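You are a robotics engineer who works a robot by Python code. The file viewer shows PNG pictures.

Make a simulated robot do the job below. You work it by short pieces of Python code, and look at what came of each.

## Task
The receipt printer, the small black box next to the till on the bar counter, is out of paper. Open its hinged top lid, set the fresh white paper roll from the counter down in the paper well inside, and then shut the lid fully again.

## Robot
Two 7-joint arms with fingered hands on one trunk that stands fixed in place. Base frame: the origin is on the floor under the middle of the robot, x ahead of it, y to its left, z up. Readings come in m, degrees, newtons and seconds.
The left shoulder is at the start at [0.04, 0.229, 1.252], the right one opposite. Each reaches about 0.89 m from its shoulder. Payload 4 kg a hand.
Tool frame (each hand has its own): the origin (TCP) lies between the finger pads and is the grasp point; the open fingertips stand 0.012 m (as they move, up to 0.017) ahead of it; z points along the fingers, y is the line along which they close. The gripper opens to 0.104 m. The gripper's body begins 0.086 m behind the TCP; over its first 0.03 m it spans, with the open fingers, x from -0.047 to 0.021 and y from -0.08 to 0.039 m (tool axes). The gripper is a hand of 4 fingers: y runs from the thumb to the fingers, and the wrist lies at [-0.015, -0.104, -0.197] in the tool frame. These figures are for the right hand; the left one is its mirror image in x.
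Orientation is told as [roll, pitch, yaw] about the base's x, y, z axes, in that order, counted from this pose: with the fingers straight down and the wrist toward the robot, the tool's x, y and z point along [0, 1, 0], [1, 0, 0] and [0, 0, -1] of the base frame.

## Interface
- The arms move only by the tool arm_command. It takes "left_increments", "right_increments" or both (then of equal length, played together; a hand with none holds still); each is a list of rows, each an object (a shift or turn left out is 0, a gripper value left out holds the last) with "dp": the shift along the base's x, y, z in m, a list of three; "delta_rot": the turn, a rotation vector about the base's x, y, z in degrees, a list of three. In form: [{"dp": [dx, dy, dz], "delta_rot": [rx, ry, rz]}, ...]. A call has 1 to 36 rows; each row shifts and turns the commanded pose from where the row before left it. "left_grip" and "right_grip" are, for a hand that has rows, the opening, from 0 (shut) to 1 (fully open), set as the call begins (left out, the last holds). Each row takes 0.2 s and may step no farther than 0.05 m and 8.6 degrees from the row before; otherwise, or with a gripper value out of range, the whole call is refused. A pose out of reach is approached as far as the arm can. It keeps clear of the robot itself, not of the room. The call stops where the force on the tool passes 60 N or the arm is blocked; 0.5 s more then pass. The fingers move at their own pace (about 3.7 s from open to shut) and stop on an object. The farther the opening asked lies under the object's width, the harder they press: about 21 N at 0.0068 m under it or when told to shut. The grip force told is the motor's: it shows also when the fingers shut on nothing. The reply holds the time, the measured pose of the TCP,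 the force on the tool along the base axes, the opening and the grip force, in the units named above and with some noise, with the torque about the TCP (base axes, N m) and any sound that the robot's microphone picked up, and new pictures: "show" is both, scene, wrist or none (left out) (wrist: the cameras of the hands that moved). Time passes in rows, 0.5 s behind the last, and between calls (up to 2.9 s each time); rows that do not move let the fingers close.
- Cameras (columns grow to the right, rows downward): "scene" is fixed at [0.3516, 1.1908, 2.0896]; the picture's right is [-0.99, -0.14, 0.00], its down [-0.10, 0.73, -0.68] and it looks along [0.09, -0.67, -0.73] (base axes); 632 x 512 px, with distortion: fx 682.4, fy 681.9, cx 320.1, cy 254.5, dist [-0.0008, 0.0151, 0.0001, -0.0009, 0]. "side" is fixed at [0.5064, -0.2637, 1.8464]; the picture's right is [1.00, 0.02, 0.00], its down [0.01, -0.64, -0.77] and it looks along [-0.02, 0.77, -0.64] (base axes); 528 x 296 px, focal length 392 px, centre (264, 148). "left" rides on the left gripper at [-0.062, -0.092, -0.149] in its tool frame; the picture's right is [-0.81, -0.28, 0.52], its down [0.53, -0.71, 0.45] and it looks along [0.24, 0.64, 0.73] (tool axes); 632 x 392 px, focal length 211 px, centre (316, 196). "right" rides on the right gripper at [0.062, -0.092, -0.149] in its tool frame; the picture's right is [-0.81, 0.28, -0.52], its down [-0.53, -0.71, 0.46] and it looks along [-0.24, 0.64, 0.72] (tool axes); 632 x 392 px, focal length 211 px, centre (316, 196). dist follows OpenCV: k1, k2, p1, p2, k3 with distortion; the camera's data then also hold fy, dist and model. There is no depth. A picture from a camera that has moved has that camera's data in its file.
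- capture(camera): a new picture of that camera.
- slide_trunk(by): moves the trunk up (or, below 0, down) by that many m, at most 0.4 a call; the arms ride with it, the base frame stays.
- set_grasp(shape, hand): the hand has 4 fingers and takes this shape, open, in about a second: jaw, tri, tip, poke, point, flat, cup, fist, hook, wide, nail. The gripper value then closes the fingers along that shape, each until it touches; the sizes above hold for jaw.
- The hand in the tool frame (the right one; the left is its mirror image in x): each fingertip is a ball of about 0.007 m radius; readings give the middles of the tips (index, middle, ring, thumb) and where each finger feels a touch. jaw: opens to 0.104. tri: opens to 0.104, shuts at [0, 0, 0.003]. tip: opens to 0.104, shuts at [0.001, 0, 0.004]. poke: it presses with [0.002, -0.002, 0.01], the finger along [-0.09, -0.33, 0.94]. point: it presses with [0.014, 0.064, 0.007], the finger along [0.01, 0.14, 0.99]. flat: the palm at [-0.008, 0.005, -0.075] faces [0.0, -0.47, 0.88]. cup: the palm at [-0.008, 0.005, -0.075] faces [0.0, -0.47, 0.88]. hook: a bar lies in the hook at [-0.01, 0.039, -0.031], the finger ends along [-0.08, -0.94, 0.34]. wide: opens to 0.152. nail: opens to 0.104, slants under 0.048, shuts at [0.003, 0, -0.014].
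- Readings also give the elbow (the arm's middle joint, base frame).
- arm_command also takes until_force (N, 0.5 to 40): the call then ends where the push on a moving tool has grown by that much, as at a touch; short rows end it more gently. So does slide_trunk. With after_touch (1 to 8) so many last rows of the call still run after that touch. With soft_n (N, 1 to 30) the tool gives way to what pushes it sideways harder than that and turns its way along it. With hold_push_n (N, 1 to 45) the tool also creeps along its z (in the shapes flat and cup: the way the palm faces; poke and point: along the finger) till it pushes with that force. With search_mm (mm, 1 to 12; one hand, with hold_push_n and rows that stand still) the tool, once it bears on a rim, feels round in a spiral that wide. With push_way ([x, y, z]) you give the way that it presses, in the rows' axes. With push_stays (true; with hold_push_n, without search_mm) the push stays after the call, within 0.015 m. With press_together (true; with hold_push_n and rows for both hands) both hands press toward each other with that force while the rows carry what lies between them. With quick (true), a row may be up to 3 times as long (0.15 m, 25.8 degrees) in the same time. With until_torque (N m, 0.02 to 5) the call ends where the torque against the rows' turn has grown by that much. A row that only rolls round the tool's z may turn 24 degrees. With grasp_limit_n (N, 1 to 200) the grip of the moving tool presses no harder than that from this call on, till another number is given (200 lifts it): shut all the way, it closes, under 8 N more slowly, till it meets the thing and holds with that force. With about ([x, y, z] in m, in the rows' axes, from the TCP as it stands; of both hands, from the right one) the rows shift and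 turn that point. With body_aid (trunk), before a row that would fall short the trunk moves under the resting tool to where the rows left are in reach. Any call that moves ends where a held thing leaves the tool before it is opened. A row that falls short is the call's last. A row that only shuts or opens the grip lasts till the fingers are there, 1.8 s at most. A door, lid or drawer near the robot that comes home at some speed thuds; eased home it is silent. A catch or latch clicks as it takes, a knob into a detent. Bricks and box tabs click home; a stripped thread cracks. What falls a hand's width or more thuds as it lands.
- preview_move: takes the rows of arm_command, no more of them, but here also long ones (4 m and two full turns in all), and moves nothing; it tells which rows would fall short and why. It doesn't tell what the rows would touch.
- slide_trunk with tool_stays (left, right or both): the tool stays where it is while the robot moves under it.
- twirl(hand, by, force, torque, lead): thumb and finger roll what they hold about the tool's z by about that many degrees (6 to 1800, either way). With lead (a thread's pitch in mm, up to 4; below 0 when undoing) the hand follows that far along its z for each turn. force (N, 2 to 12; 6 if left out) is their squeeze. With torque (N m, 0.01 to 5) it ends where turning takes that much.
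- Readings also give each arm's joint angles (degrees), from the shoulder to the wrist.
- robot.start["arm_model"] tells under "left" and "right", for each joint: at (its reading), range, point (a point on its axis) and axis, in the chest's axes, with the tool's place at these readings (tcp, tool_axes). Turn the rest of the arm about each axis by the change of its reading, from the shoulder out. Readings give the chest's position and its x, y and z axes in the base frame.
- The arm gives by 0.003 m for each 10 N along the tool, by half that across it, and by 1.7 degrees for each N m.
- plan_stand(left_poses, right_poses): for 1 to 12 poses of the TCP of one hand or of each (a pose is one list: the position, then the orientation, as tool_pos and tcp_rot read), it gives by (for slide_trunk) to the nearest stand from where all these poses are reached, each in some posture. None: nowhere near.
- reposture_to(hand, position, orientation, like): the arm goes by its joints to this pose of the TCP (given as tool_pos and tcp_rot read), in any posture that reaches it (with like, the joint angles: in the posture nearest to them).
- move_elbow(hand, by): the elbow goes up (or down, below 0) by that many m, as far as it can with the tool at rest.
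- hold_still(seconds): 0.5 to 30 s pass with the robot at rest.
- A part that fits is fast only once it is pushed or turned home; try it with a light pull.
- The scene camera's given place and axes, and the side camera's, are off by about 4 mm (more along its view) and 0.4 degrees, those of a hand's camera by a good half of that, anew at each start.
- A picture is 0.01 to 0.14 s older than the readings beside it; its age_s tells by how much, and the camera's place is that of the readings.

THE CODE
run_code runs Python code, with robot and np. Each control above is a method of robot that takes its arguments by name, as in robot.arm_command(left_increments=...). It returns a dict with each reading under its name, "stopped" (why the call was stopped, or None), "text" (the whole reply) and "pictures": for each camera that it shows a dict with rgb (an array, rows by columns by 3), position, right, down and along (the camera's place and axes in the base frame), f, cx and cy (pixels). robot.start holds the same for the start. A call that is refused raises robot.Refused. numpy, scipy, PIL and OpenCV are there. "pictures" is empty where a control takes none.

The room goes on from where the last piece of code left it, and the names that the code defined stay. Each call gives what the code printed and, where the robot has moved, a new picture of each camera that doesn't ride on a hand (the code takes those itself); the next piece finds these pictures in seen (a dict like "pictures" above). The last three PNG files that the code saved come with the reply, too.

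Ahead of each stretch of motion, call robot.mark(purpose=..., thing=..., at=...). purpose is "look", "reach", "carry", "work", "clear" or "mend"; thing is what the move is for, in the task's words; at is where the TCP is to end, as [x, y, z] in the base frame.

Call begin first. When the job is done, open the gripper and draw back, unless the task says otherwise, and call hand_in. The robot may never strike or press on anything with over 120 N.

Request:
begin()

```text
The code runs in /workdir/runs/start0.
time_s: 0.0
left_tool_pos: [0.3032, 0.3853, 1.387]
left_tcp_rot: [0.1, 0.0, -0.1]
left_force: [0.2, 1.1, 0.9]
left_wrist_torque: [-0.01, 0.01, 0.0]
left_finger_gap: 0.1034
left_finger_force: 0.1
left_shape: jaw
left_fingertips: [[-0.0064, 0.0573, 0.0031], [0.0109, 0.0582, 0.004], [0.0275, 0.0596, 0.0], [0.0002, -0.0585, 0.0015]]
left_joint angles: [39.7, 118.6, 11.9, 116.2, 121.6, -89.0, 28.4]
left_elbow: [-0.0442, 0.526, 1.3987]
right_tool_pos: [0.4504, 0.0431, 1.3602]
right_tcp_rot: [-0.1, 0.0, -0.1]
right_force: [0.0, 1.9, 0.6]
right_wrist_torque: [0.03, -0.02, -0.01]
right_finger_gap: 0.1036
right_finger_force: 0.1
right_shape: jaw
right_fingertips: [[0.0061, 0.0581, 0.0025], [-0.0107, 0.0593, 0.0035], [-0.0273, 0.0591, 0.0009], [-0.0002, -0.0592, 0.0017]]
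right_joint angles: [131.2, 12.7, -82.3, 93.8, -86.1, 98.3, -98.4]
right_elbow: [0.2945, -0.2775, 1.481]
trunk travel left (down, up): [-0.456, 0.051]
chest position: [0.0154, -0.0013, 1.25]
chest axes: [[0.9999, -0.0003, -0.0133], [0.0003, 1.0, 0.0], [0.0133, 0.0, 0.9999]]
at 0 s; pictures: scene, side
```

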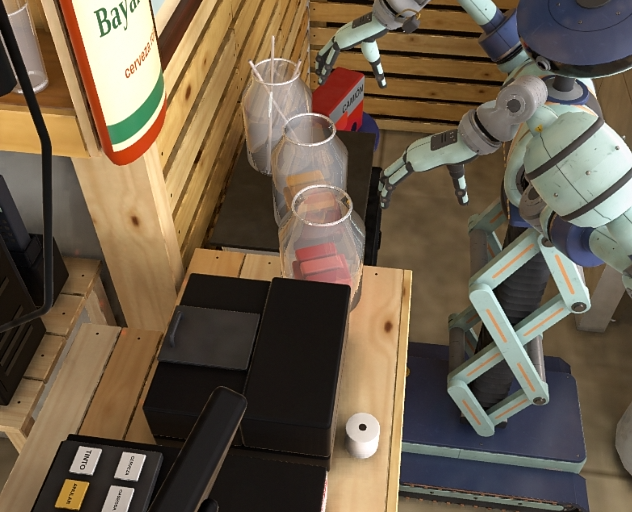

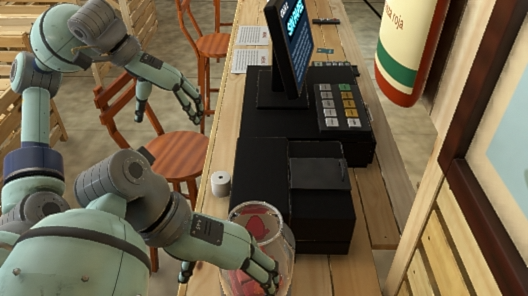

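```python
from PIL import Image
import cv2, json
print(robot.start.keys())
P = robot.start['pictures']
for k,v in P.items():
    print(k, {a:(b if a!='rgb' else b.shape) for a,b in v.items()})
def sv(rgb,name,s=2,box=None):
    im=Image.fromarray(rgb)
    if box: im=im.crop(box)
    im=im.resize((int(im.width*s),int(im.height*s)),Image.LANCZOS); im.save(name)
sv(P['scene']['rgb'],'a.png',4,(120,240,420,512))
sv(P['side']['rgb'],'b.png',5,(180,100,400,296))
r=robot.capture(camera='left')
print(r.keys()); 
sv(r['pictures']['left']['rgb'],'c.png',2)
print(robot.start['arm_model'])
```

```text
dict_keys(['stopped', 'text', 'time_s', 'left_tool_pos', 'left_tcp_rot', 'left_force', 'left_wrist_torque', 'left_finger_gap', 'left_finger_force', 'left_shape', 'left_fingertips', 'left_joint angles', 'left_elbow', 'right_tool_pos', 'right_tcp_rot', 'right_force', 'right_wrist_torque', 'right_finger_gap', 'right_finger_force', 'right_shape', 'right_fingertips', 'right_joint angles', 'right_elbow', 'trunk travel left (down, up)', 'chest position', 'chest axes', 'pictures', 'arm_model'])
scene {'position': array([0.3516, 1.1908, 2.0896]), 'right': array([-0.9904, -0.1385,  0.    ]), 'down': array([-0.1016,  0.7262, -0.68  ]), 'along': array([ 0.0942, -0.6734, -0.7333]), 'f': 682.4, 'cx': 320.1, 'cy': 254.5, 'fy': 681.9, 'dist': array([-0.0008,  0.0151,  0.0001, -0.0009,  0.    ]), 'model': 'radial', 'age_s': 0.096, 'rgb': (512, 632, 3)}
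right {'position': array([0.3582, 0.1063, 1.5121]), 'right': array([ 0.2741, -0.8106,  0.5175]), 'down': array([-0.7153, -0.5315, -0.4536]), 'along': array([ 0.6427, -0.2458, -0.7256]), 'f': 210.6, 'cx': 316.0, 'cy': 196.0, 'age_s': 0.023, 'rgb': (392, 632, 3)}
left {'position': array([0.2104, 0.3242, 1.5368]), 'right': array([-0.2788, -0.8087, -0.5179]), 'down': array([-0.7112,  0.5363, -0.4546]), 'along': array([ 0.6454,  0.2415, -0.7247]), 'f': 210.6, 'cx': 316.0, 'cy': 196.0, 'age_s': 0.032, 'rgb': (392, 632, 3)}
side {'position': array([ 0.5064, -0.2637,  1.8464]), 'right': array([0.9997, 0.0226, 0.    ]), 'down': array([ 0.0144, -0.637 , -0.7707]), 'along': array([-0.0174,  0.7705, -0.6372]), 'f': 392.2, 'cx': 264.0, 'cy': 148.0, 'age_s': 0.085, 'rgb': (296, 528, 3)}
dict_keys(['stopped', 'text', 'taken', 'pictures'])
{'left': {'at': [39.73, 118.63, 11.93, 116.21, 121.62, -89.0, 28.36], 'range': [[-66.0, 170.0], [-23.0, 147.0], [-147.0, 147.0], [2.0, 144.0], [-164.0, 164.0], [-115.0, 115.0], [-172.0, 172.0]], 'point': [[0.0234, 0.1579, 0.0007], [0.0234, 0.2289, 0.0007], [-0.0088, 0.3196, 0.0384], [-0.0647, 0.5282, 0.1498], [0.0058, 0.5028, 0.2239], [0.1558, 0.4005, 0.3382], [0.19, 0.4006, 0.2951]], 'axis': [[0.0, -1.0, 0.0], [0.7605, 0.0, 0.6493], [0.3111, -0.8778, -0.3644], [0.7149, 0.4687, -0.5189], [-0.6992, 0.4766, -0.5329], [-0.3727, -0.8791, -0.2971], [-0.6222, -0.0008, 0.7829]], 'slides': [False, False, False, False, False, False, False], 'tcp': [0.2653, 0.3858, 0.1437], 'tool_axes': [[0.001, 1.0, 0.0018], [0.9997, -0.001, 0.0258], [0.0258, 0.0018, -0.9997]]}, 'right': {'at': [131.16, 12.7, -82.28, 93.81, -86.09, 98.33, -98.38], 'range': [[-66.0, 170.0], [-23.0, 147.0], [-147.0, 147.0], [2.0, 144.0], [-164.0, 164.0], [-115.0, 115.0], [-172.0, 172.0]], 'point':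 [[0.0234, -0.158, 0.0007], [0.0234, -0.2289, 0.0007], [0.0984, -0.2517, 0.068], [0.2757, -0.2753, 0.2327], [0.3003, -0.1812, 0.2733], [0.3054, 0.0289, 0.3166], [0.3397, 0.0288, 0.2736]], 'axis': [[0.0, -1.0, 0.0], [0.6681, 0.0, -0.7441], [0.7259, -0.2199, 0.6517], [-0.684, -0.1311, 0.7176], [0.024, 0.9791, 0.2017], [-0.774, 0.1459, -0.6161], [0.6225, -0.0019, -0.7826]], 'slides': [False, False, False, False, False, False, False], 'tcp': [0.415, 0.0435, 0.1221], 'tool_axes': [[0.0013, 1.0, -0.0014], [0.9997, -0.0013, 0.0262], [0.0262, -0.0014, -0.9997]]}}
at 0 s; pictures: a.png, b.png, c.png
```

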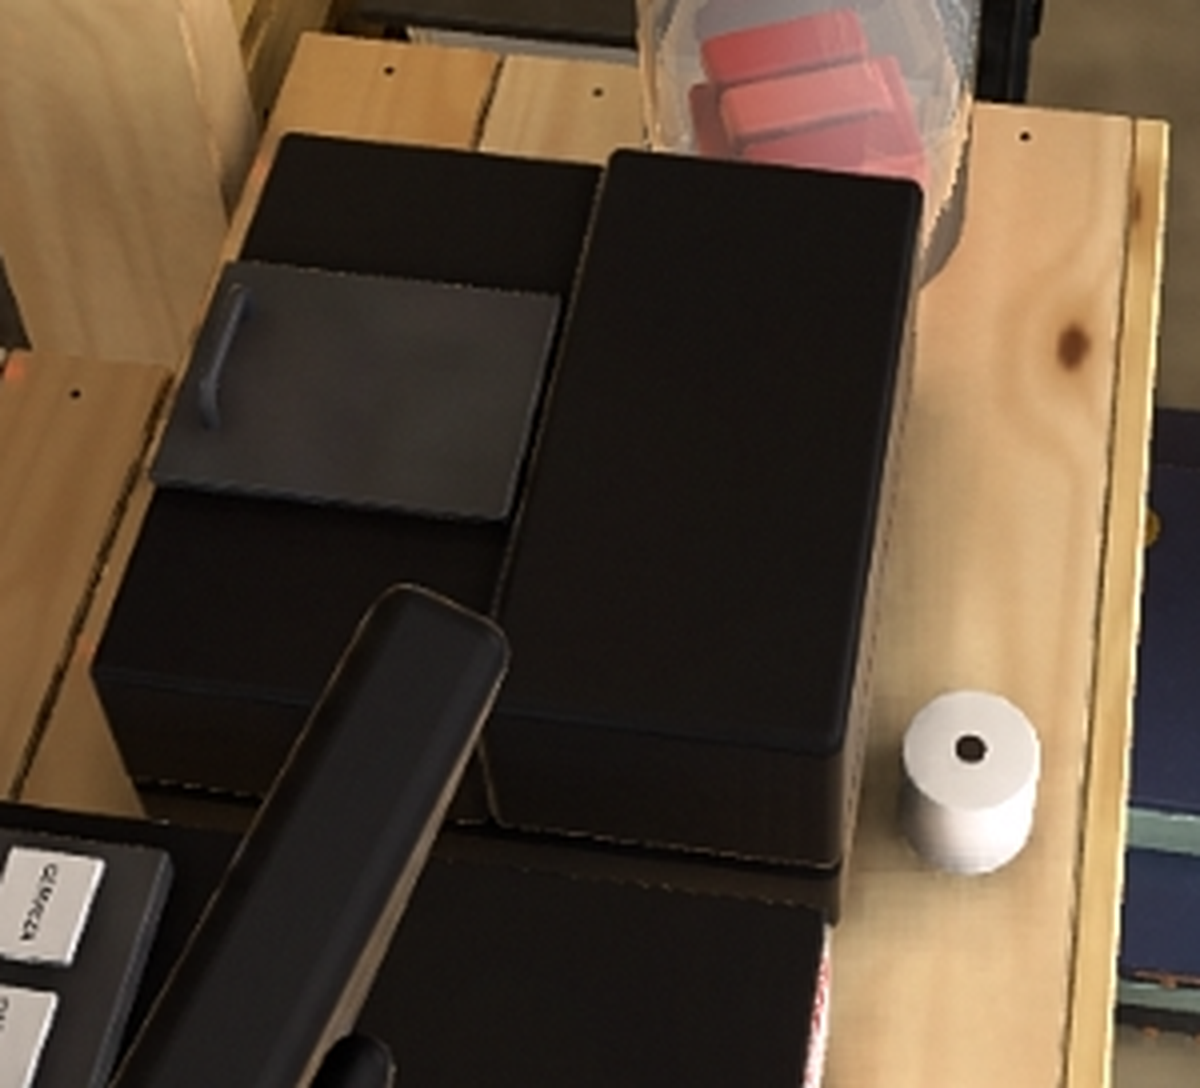

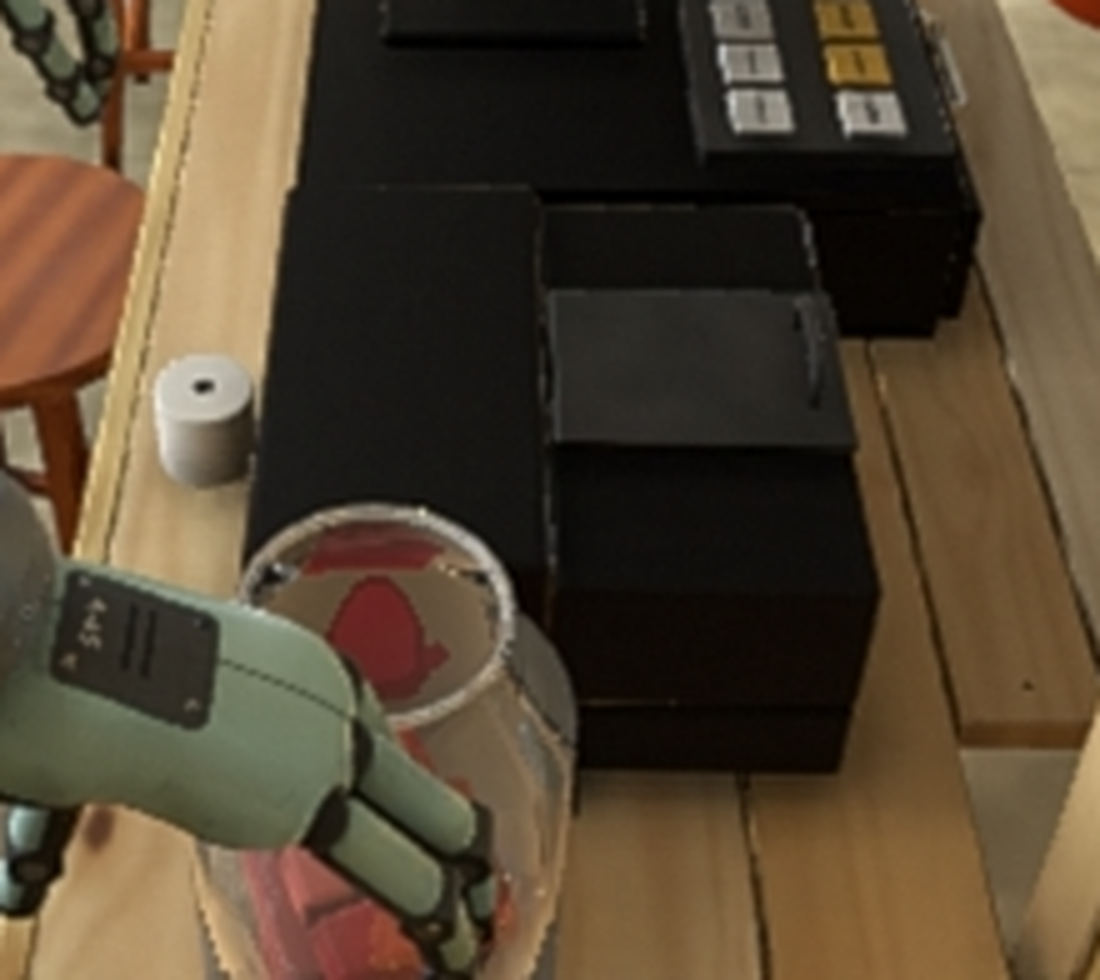

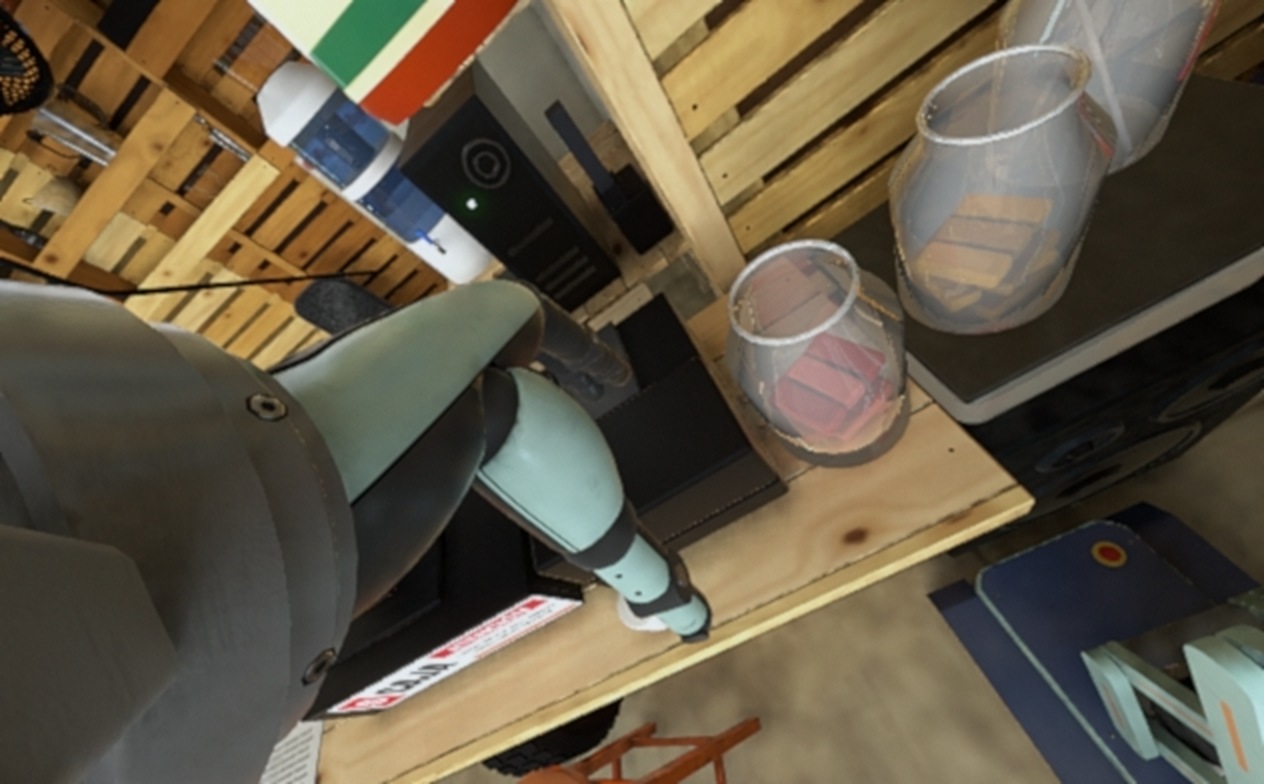

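```python
def ray(c,u,v):
    if 'dist' in c:
        K=np.array([[c['f'],0,c['cx']],[0,c['fy'],c['cy']],[0,0,1.]])
        x,y=cv2.undistortPoints(np.array([[[u,v]]],float),K,np.array(c['dist']))[0,0]
    else:
        x=(u-c['cx'])/c['f']; y=(v-c['cy'])/c['f']
    d=np.array(c['along'])+x*np.array(c['right'])+y*np.array(c['down'])
    return np.array(c['position']),d/np.linalg.norm(d)
def proj(c,p):
    q=np.array(p)-c['position']; x=q@c['right'];y=q@c['down'];z=q@c['along']
    if 'dist' in c:
        K=np.array([[c['f'],0,c['cx']],[0,c['fy'],c['cy']],[0,0,1.]])
        return cv2.projectPoints(np.array([[x,y,z]]),np.zeros(3),np.zeros(3),K,np.array(c['dist']))[0][0,0]
    return np.array([c['cx']+c['f']*x/z,c['cy']+c['f']*y/z])
def tri(obs):
    A=np.zeros((3,3));b=np.zeros(3);R=[]
    for c,u,v in obs:
        o,d=ray(c,u,v);M=np.eye(3)-np.outer(d,d);A+=M;b+=M@o;R.append((o,M))
    p=np.linalg.solve(A,b)
    return p.round(4),[round(float(np.linalg.norm(M@(p-o))),4) for o,M in R]
def onz(c,u,v,z):
    o,d=ray(c,u,v);return (o+d*(z-o[2])/d[2]).round(4)
S=P['scene'];D=P['side']
sa=lambda x,y:(S,120+x/4-.5,240+y/4-.5)
sb=lambda x,y:(D,180+x/5-.5,100+y/5-.5)
pts={'roll top':[sa(970,748),sb(204,386)],
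'lid far +y':[sa(152,478),sb(826,292)],
'lid far -y':[sa(228,262),sb(857,443)],
'lid near +y':[sa(505,515),sb(550,292)],
'lid near -y':[sa(560,295),sb(555,441)],
'handle -y':[sa(240,288),sb(817,375)],
'handle +y':[sa(207,385),sb(806,300)],
'body far +y':[sa(93,668),sb(803,208)],
'body far -y':[sa(283,134),sb(878,592)],
'hi near +y':[sa(840,750),sb(293,188)],
'hi far +y':[sa(483,712),sb(533,186)],
}
for k,v in pts.items(): print(k,tri(v))
def gam(rgb,g=0.5): return (255*(rgb/255.)**g).astype(np.uint8)
sv(gam(S['rgb']),'a.png',6,(130,280,290,440))
sv(gam(D['rgb']),'b.png',10,(270,130,370,230))
sv(gam(P['right']['rgb'],0.7),'c.png',2)
```

```text
roll top (array([0.3572, 0.5991, 1.017 ]), [0.0035, 0.0035])
lid far +y (array([0.7158, 0.5774, 1.1189]), [0.0003, 0.0003])
lid far -y (array([0.7163, 0.459 , 1.1183]), [0.0008, 0.0008])
lid near +y (array([0.5617, 0.5747, 1.1185]), [0.0021, 0.0021])
lid near -y (array([0.5615, 0.4569, 1.1186]), [0.0026, 0.0026])
handle -y (array([0.698 , 0.4883, 1.139 ]), [0.002, 0.002])
handle +y (array([0.6975, 0.5434, 1.1425]), [0.0006, 0.0006])
body far +y (array([0.715 , 0.6644, 1.1103]), [0.0004, 0.0004])
body far -y (array([0.716 , 0.3701, 1.1057]), [0.0017, 0.0017])
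hi near +y (array([0.4089, 0.6642, 1.1202]), [0.0014, 0.0014])
hi far +y (array([0.5521, 0.668 , 1.1213]), [0.0003, 0.0003])
at 0 s; pictures: a.png, b.png, c.png
```

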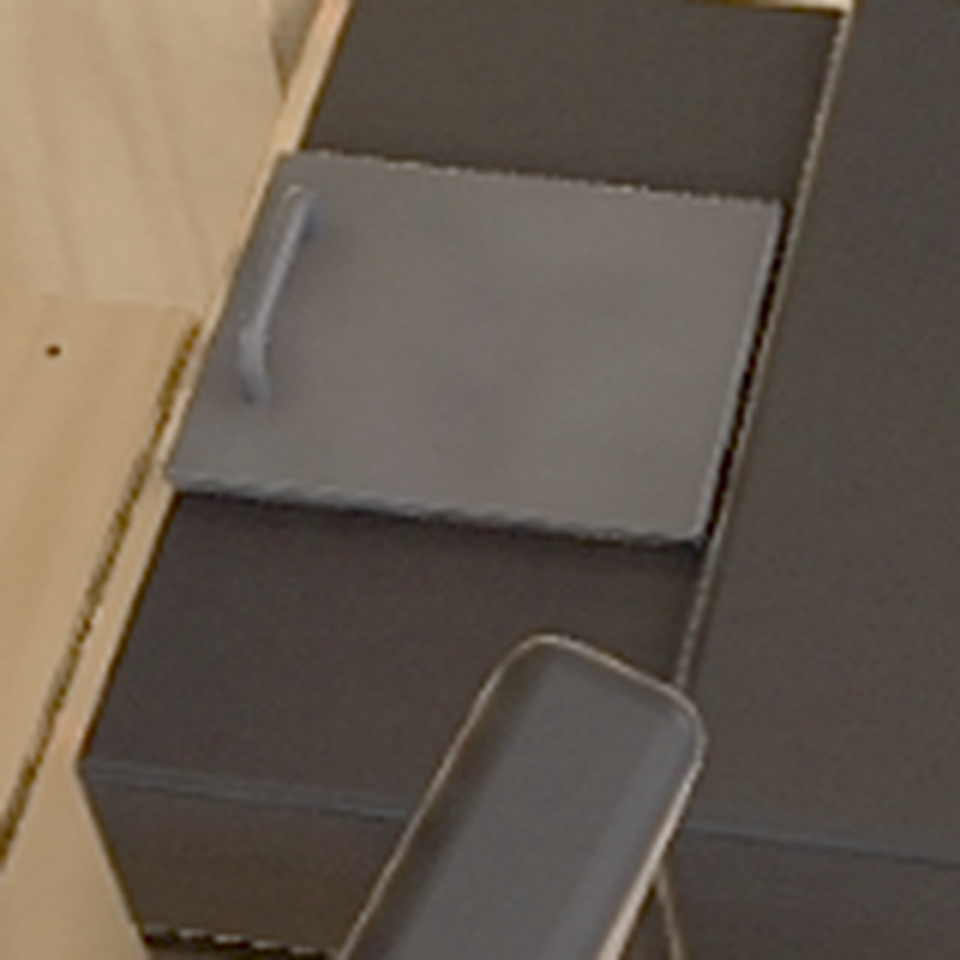

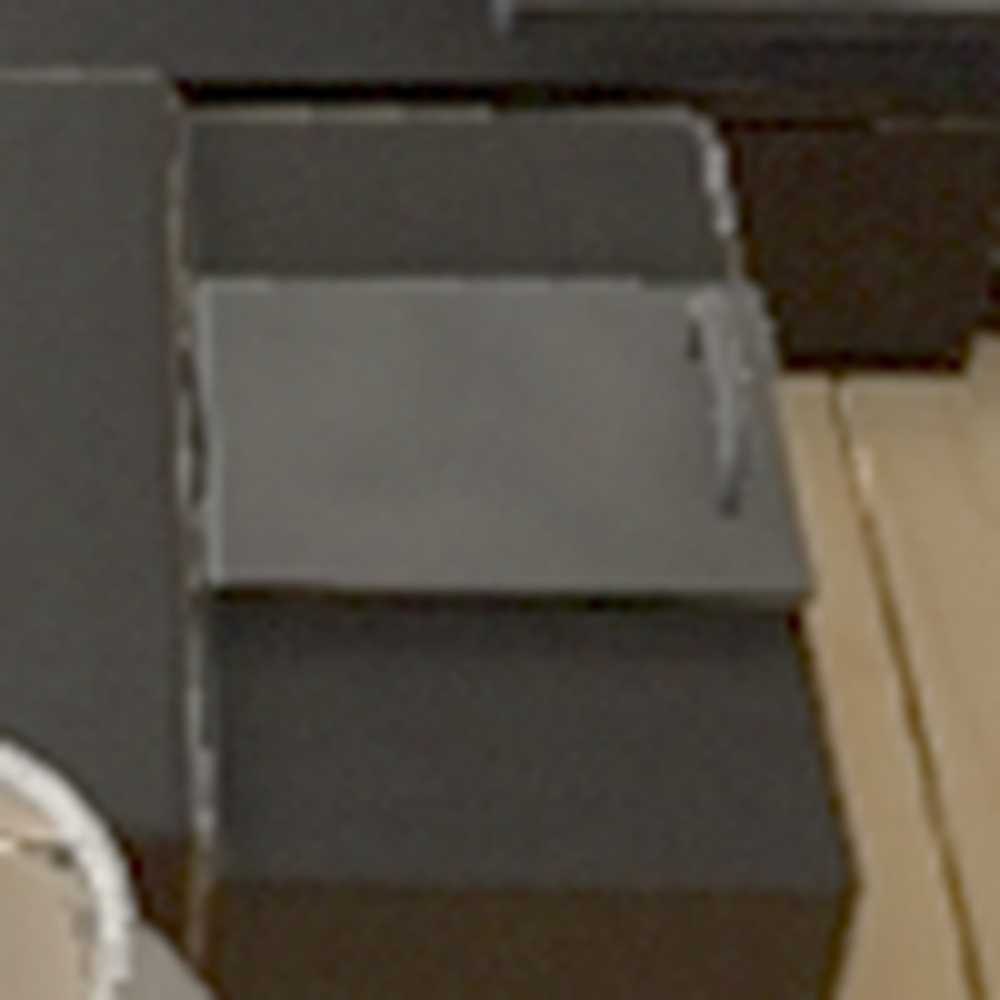

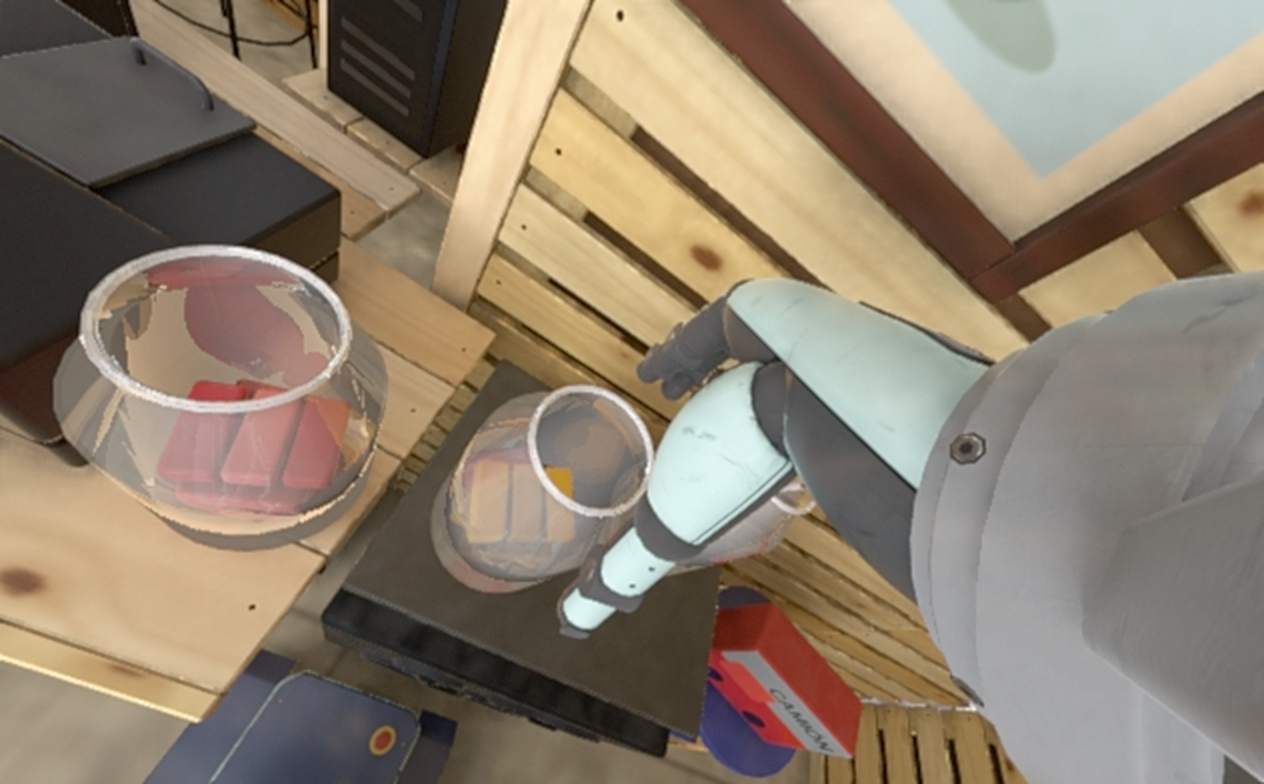

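```python
def avg(cam,n=8):
    ims=[robot.capture(camera=cam)['pictures'][cam] for i in range(n)]
    c=dict(ims[-1]); c['rgb']=np.mean([i['rgb'].astype(float) for i in ims],0).round().astype(np.uint8)
    for k in ['position','right','down','along']: c[k]=np.mean([i[k] for i in ims],0)
    return c
S0=avg('scene');D0=avg('side');R0=avg('right');L0=avg('left')
sv(gam(R0['rgb'],0.6),'a.png',8,(0,0,150,110))
sv(gam(D0['rgb'],0.7),'b.png',3)
sv(gam(S0['rgb'],0.7),'c.png',2.5)
```

```text
at 0 s; pictures: a.png, b.png, c.png
```

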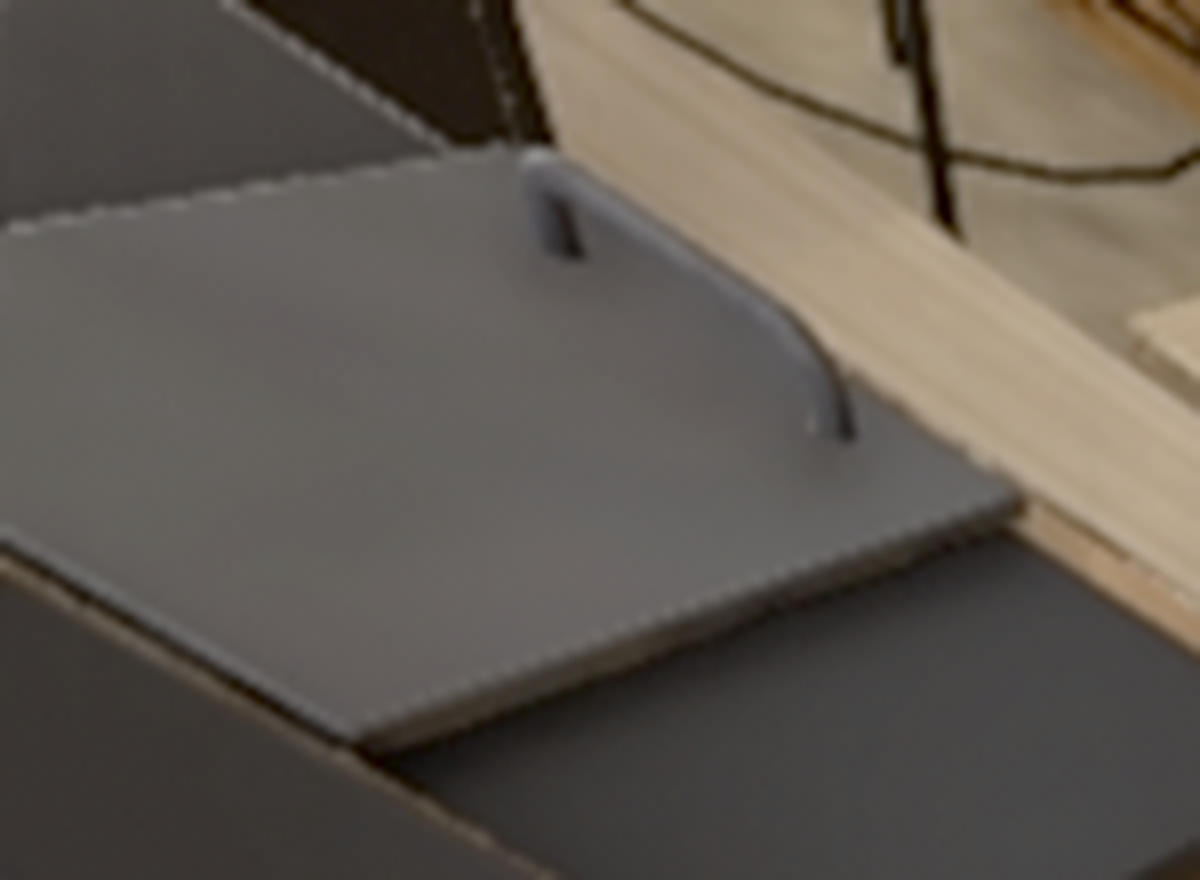

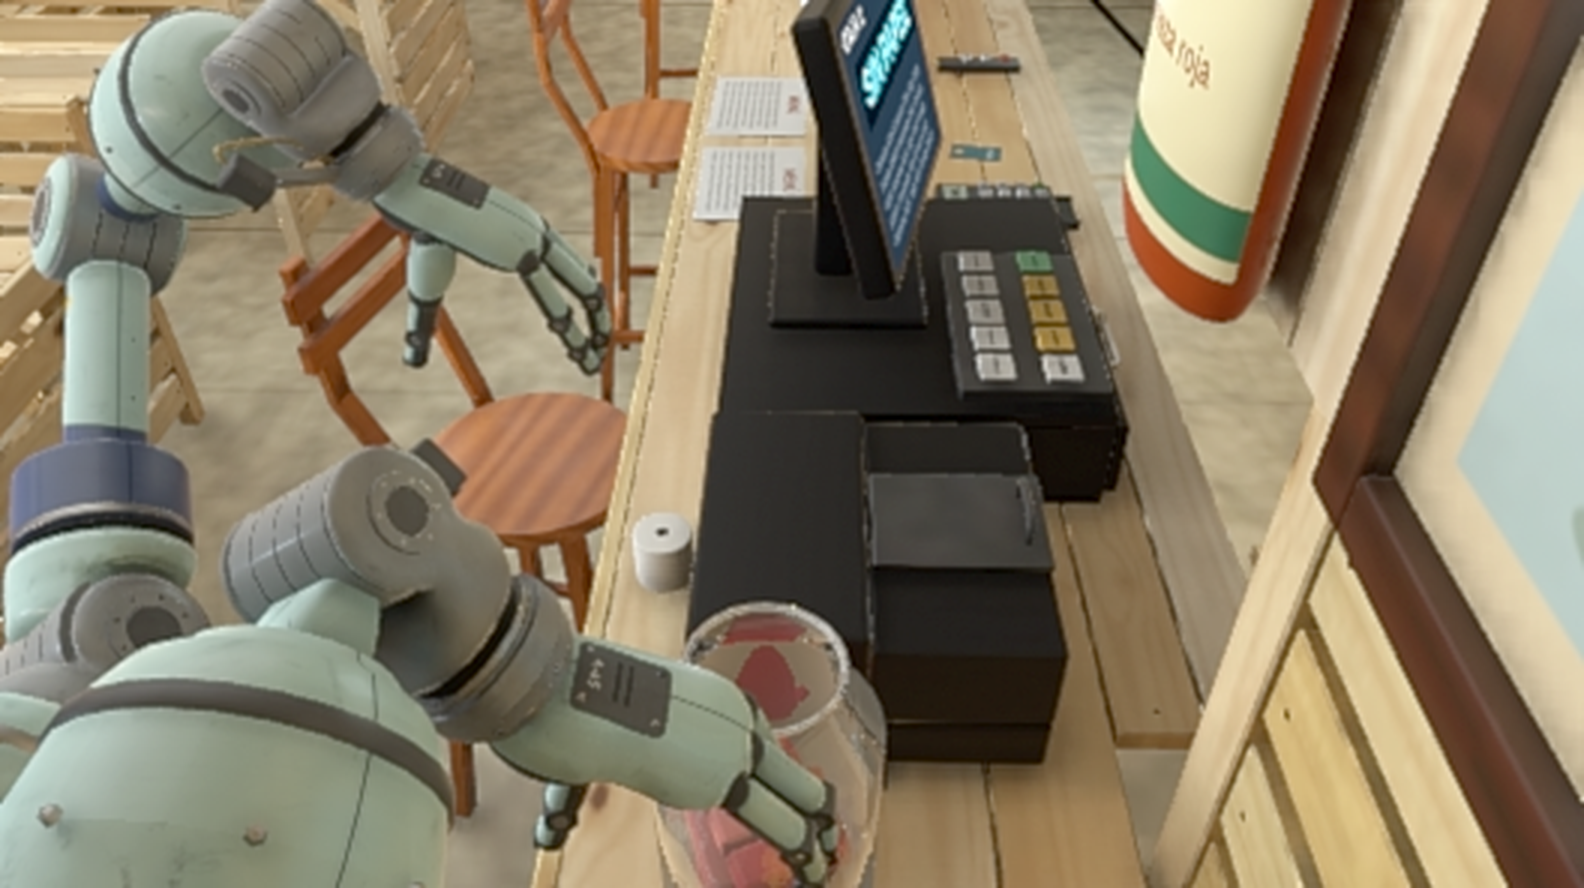

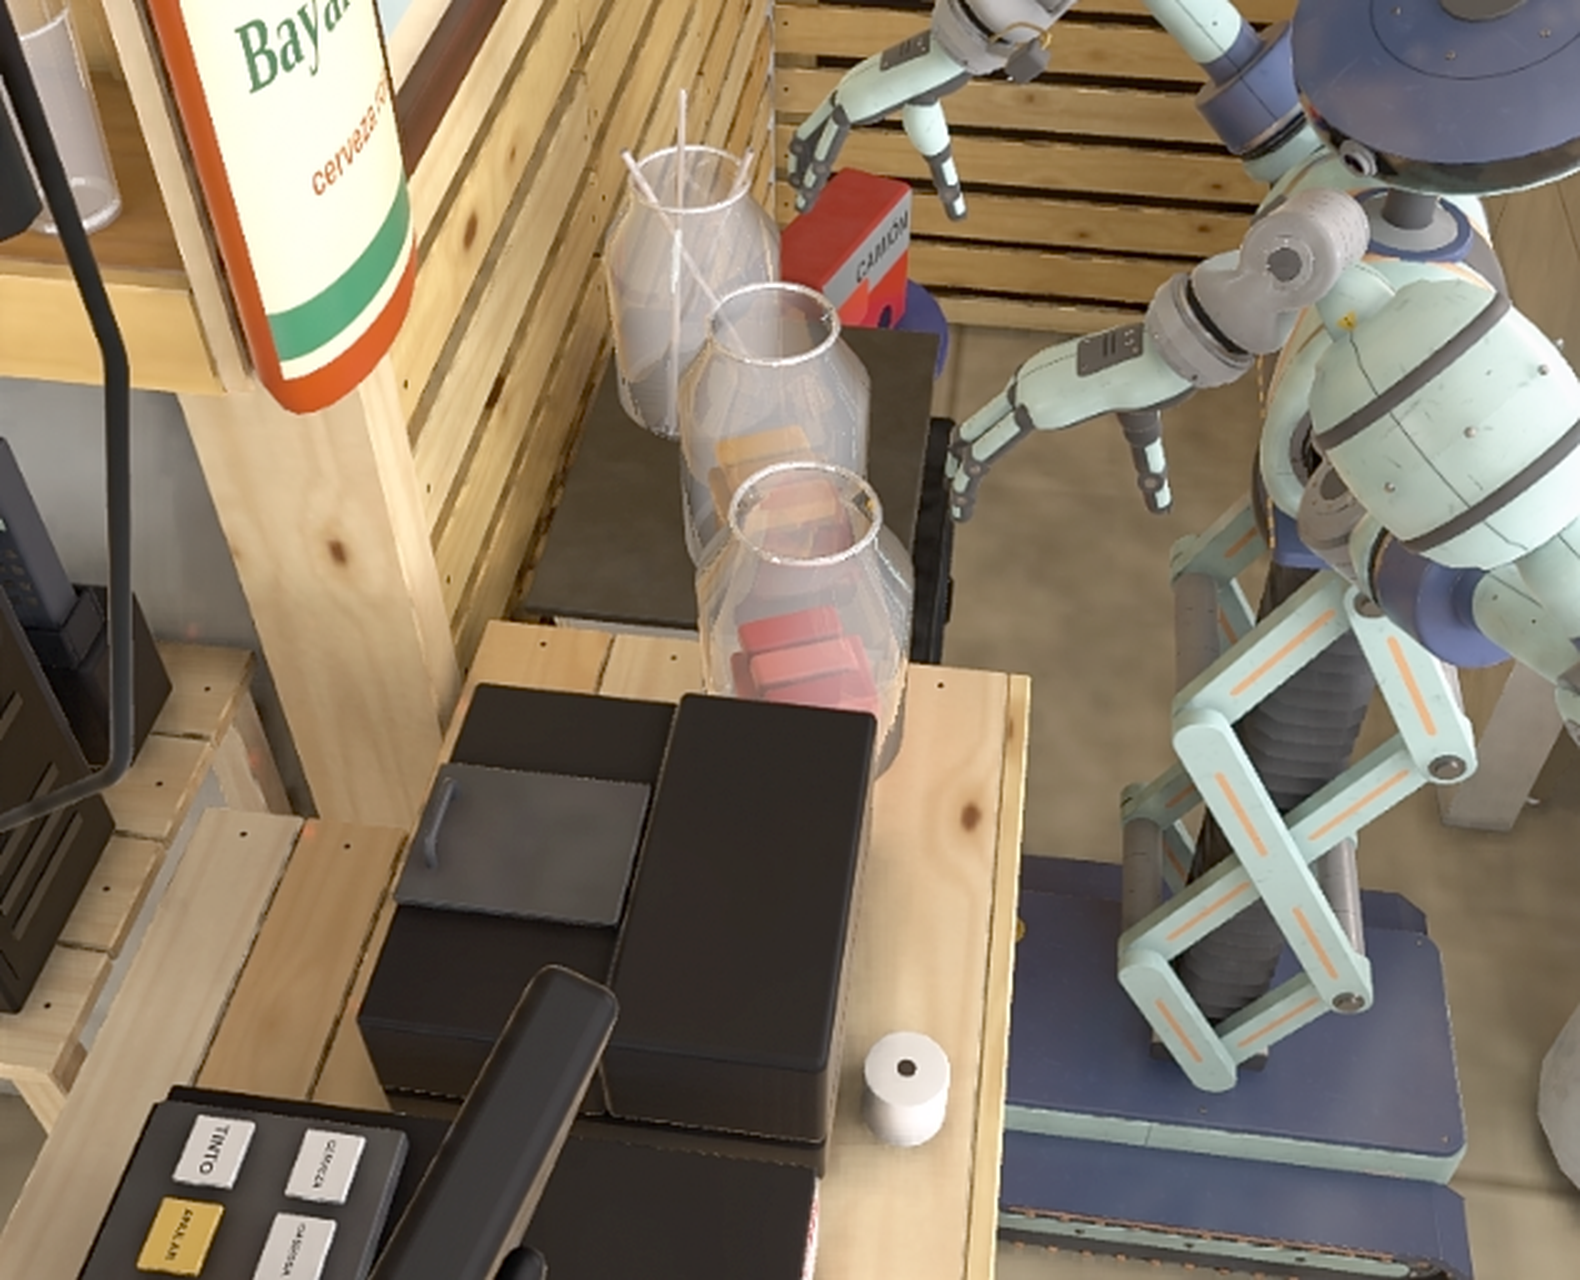

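```python
s25=lambda x,y:(S0,x/2.5-.5,y/2.5-.5)
d3=lambda x,y:(D0,x/3-.5,y/3-.5)
r8=lambda x,y:(R0,x/8-.5,y/8-.5)
r2=lambda x,y:(R0,x/2-.5,y/2-.5)
l2=lambda x,y:(L0,x/2-.5,y/2-.5)
s6=lambda x,y:(S0,130+x/6-.5,280+y/6-.5)
d10=lambda x,y:(D0,270+x/10-.5,130+y/10-.5)
pts={
'lid far -y':[s6(281,153),d10(812,588),r8(1024,495)],
'lid near -y':[s6(783,203),d10(208,583),r8(352,738)],
'foot -y':[s6(303,238),d10(728,512),r8(833,435)],
'foot +y':[s6(256,395),d10(698,355),r8(562,252)],
'foot +y (S,R)':[s6(256,395),r8(562,252)],
'bar +y':[s6(252,335),d10(712,305),r8(540,168)],
'bar -y':[s6(295,197),d10(735,440),r8(800,335)],
'screen top -y':[s25(580,985),d3(812,28)],
'jar rim':[s25(805,512),d3(767,670),r2(216,328),l2(795,292)],
'sign bottom':[s25(305,410),d3(1222,320),l2(395,122)],
'knot':[s25(970,817),d3(598,796),r2(20,580),l2(855,536)],
'nail':[s25(940,686),r2(252,607),l2(951,450)],
'nail2':[s25(347,846),d3(1157,712)],
'counter corner':[s25(1030,677),r2(199,722),l2(1034,500)],
}
for k,v in pts.items(): print(k,tri(v))
from scipy.spatial.transform import Rotation as Rot
B=np.array([[0,1,0],[1,0,0],[0,0,-1.]]).T
def Rm(rpy): return Rot.from_euler('xyz',rpy,degrees=True).as_matrix()@B
def rpy(R): return Rot.from_matrix(R@B.T).as_euler('xyz',degrees=True)
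def tips(st,h):
    R=Rm(st[h+'_tcp_rot']);return np.array(st[h+'_tool_pos'])+np.array(st[h+'_fingertips'])@R.T
from PIL import ImageDraw
def show(c,name,s,box,pts=[],g=0.7,lines=[]):
    im=Image.fromarray(gam(c['rgb'],g)).crop(box);im=im.resize((int(im.width*s),int(im.height*s)),Image.LANCZOS)
    d=ImageDraw.Draw(im)
    f=lambda p:tuple((proj(c,p)+.5-np.array(box[:2]))*s)
    for p in pts:
        u,v=f(p);d.ellipse([u-3,v-3,u+3,v+3],outline='red')
    for L in lines: d.line([f(p) for p in L],fill='lime')
    im.save(name)
T=list(tips(robot.start,'left'))+list(tips(robot.start,'right'))
show(S0,'a.png',6,(300,40,490,220),T)
show(D0,'b.png',6,(120,90,300,296),T)
show(L0,'c.png',6,(250,160,400,340),T)
```

```text
lid far -y (array([0.7185, 0.458 , 1.1222]), [0.0035, 0.0051, 0.0075])
lid near -y (array([0.5636, 0.4571, 1.1223]), [0.0023, 0.0063, 0.0074])
foot -y (array([0.7018, 0.4883, 1.1208]), [0.0023, 0.0062, 0.0069])
foot +y (array([0.7   , 0.5466, 1.1236]), [0.0031, 0.0052, 0.0073])
foot +y (S,R) (array([0.702 , 0.5483, 1.1255]), [0.0048, 0.0048])
bar +y (array([0.699 , 0.542 , 1.1458]), [0.0028, 0.0041, 0.0061])
bar -y (array([0.7006, 0.4905, 1.1443]), [0.0029, 0.0057, 0.0073])
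screen top -y (array([0.4992, 0.8193, 1.4513]), [0.0002, 0.0002])
jar rim (array([0.4783, 0.2571, 1.2218]), [0.0069, 0.0037, 0.0072, 0.0098])
sign bottom (array([0.7677, 0.4466, 1.4361]), [0.0122, 0.0492, 0.0514])
knot (array([0.3318, 0.3288, 0.9618]), [0.0051, 0.0091, 0.0061, 0.009])
nail (array([0.3713, 0.1871, 0.96  ]), [0.0063, 0.0036, 0.009])
nail2 (array([0.8302, 0.4307, 0.9565]), [0.0007, 0.0007])
counter corner (array([0.2921, 0.1625, 0.957 ]), [0.0061, 0.0043, 0.0096])
at 0 s; pictures: a.png, b.png, c.png
```

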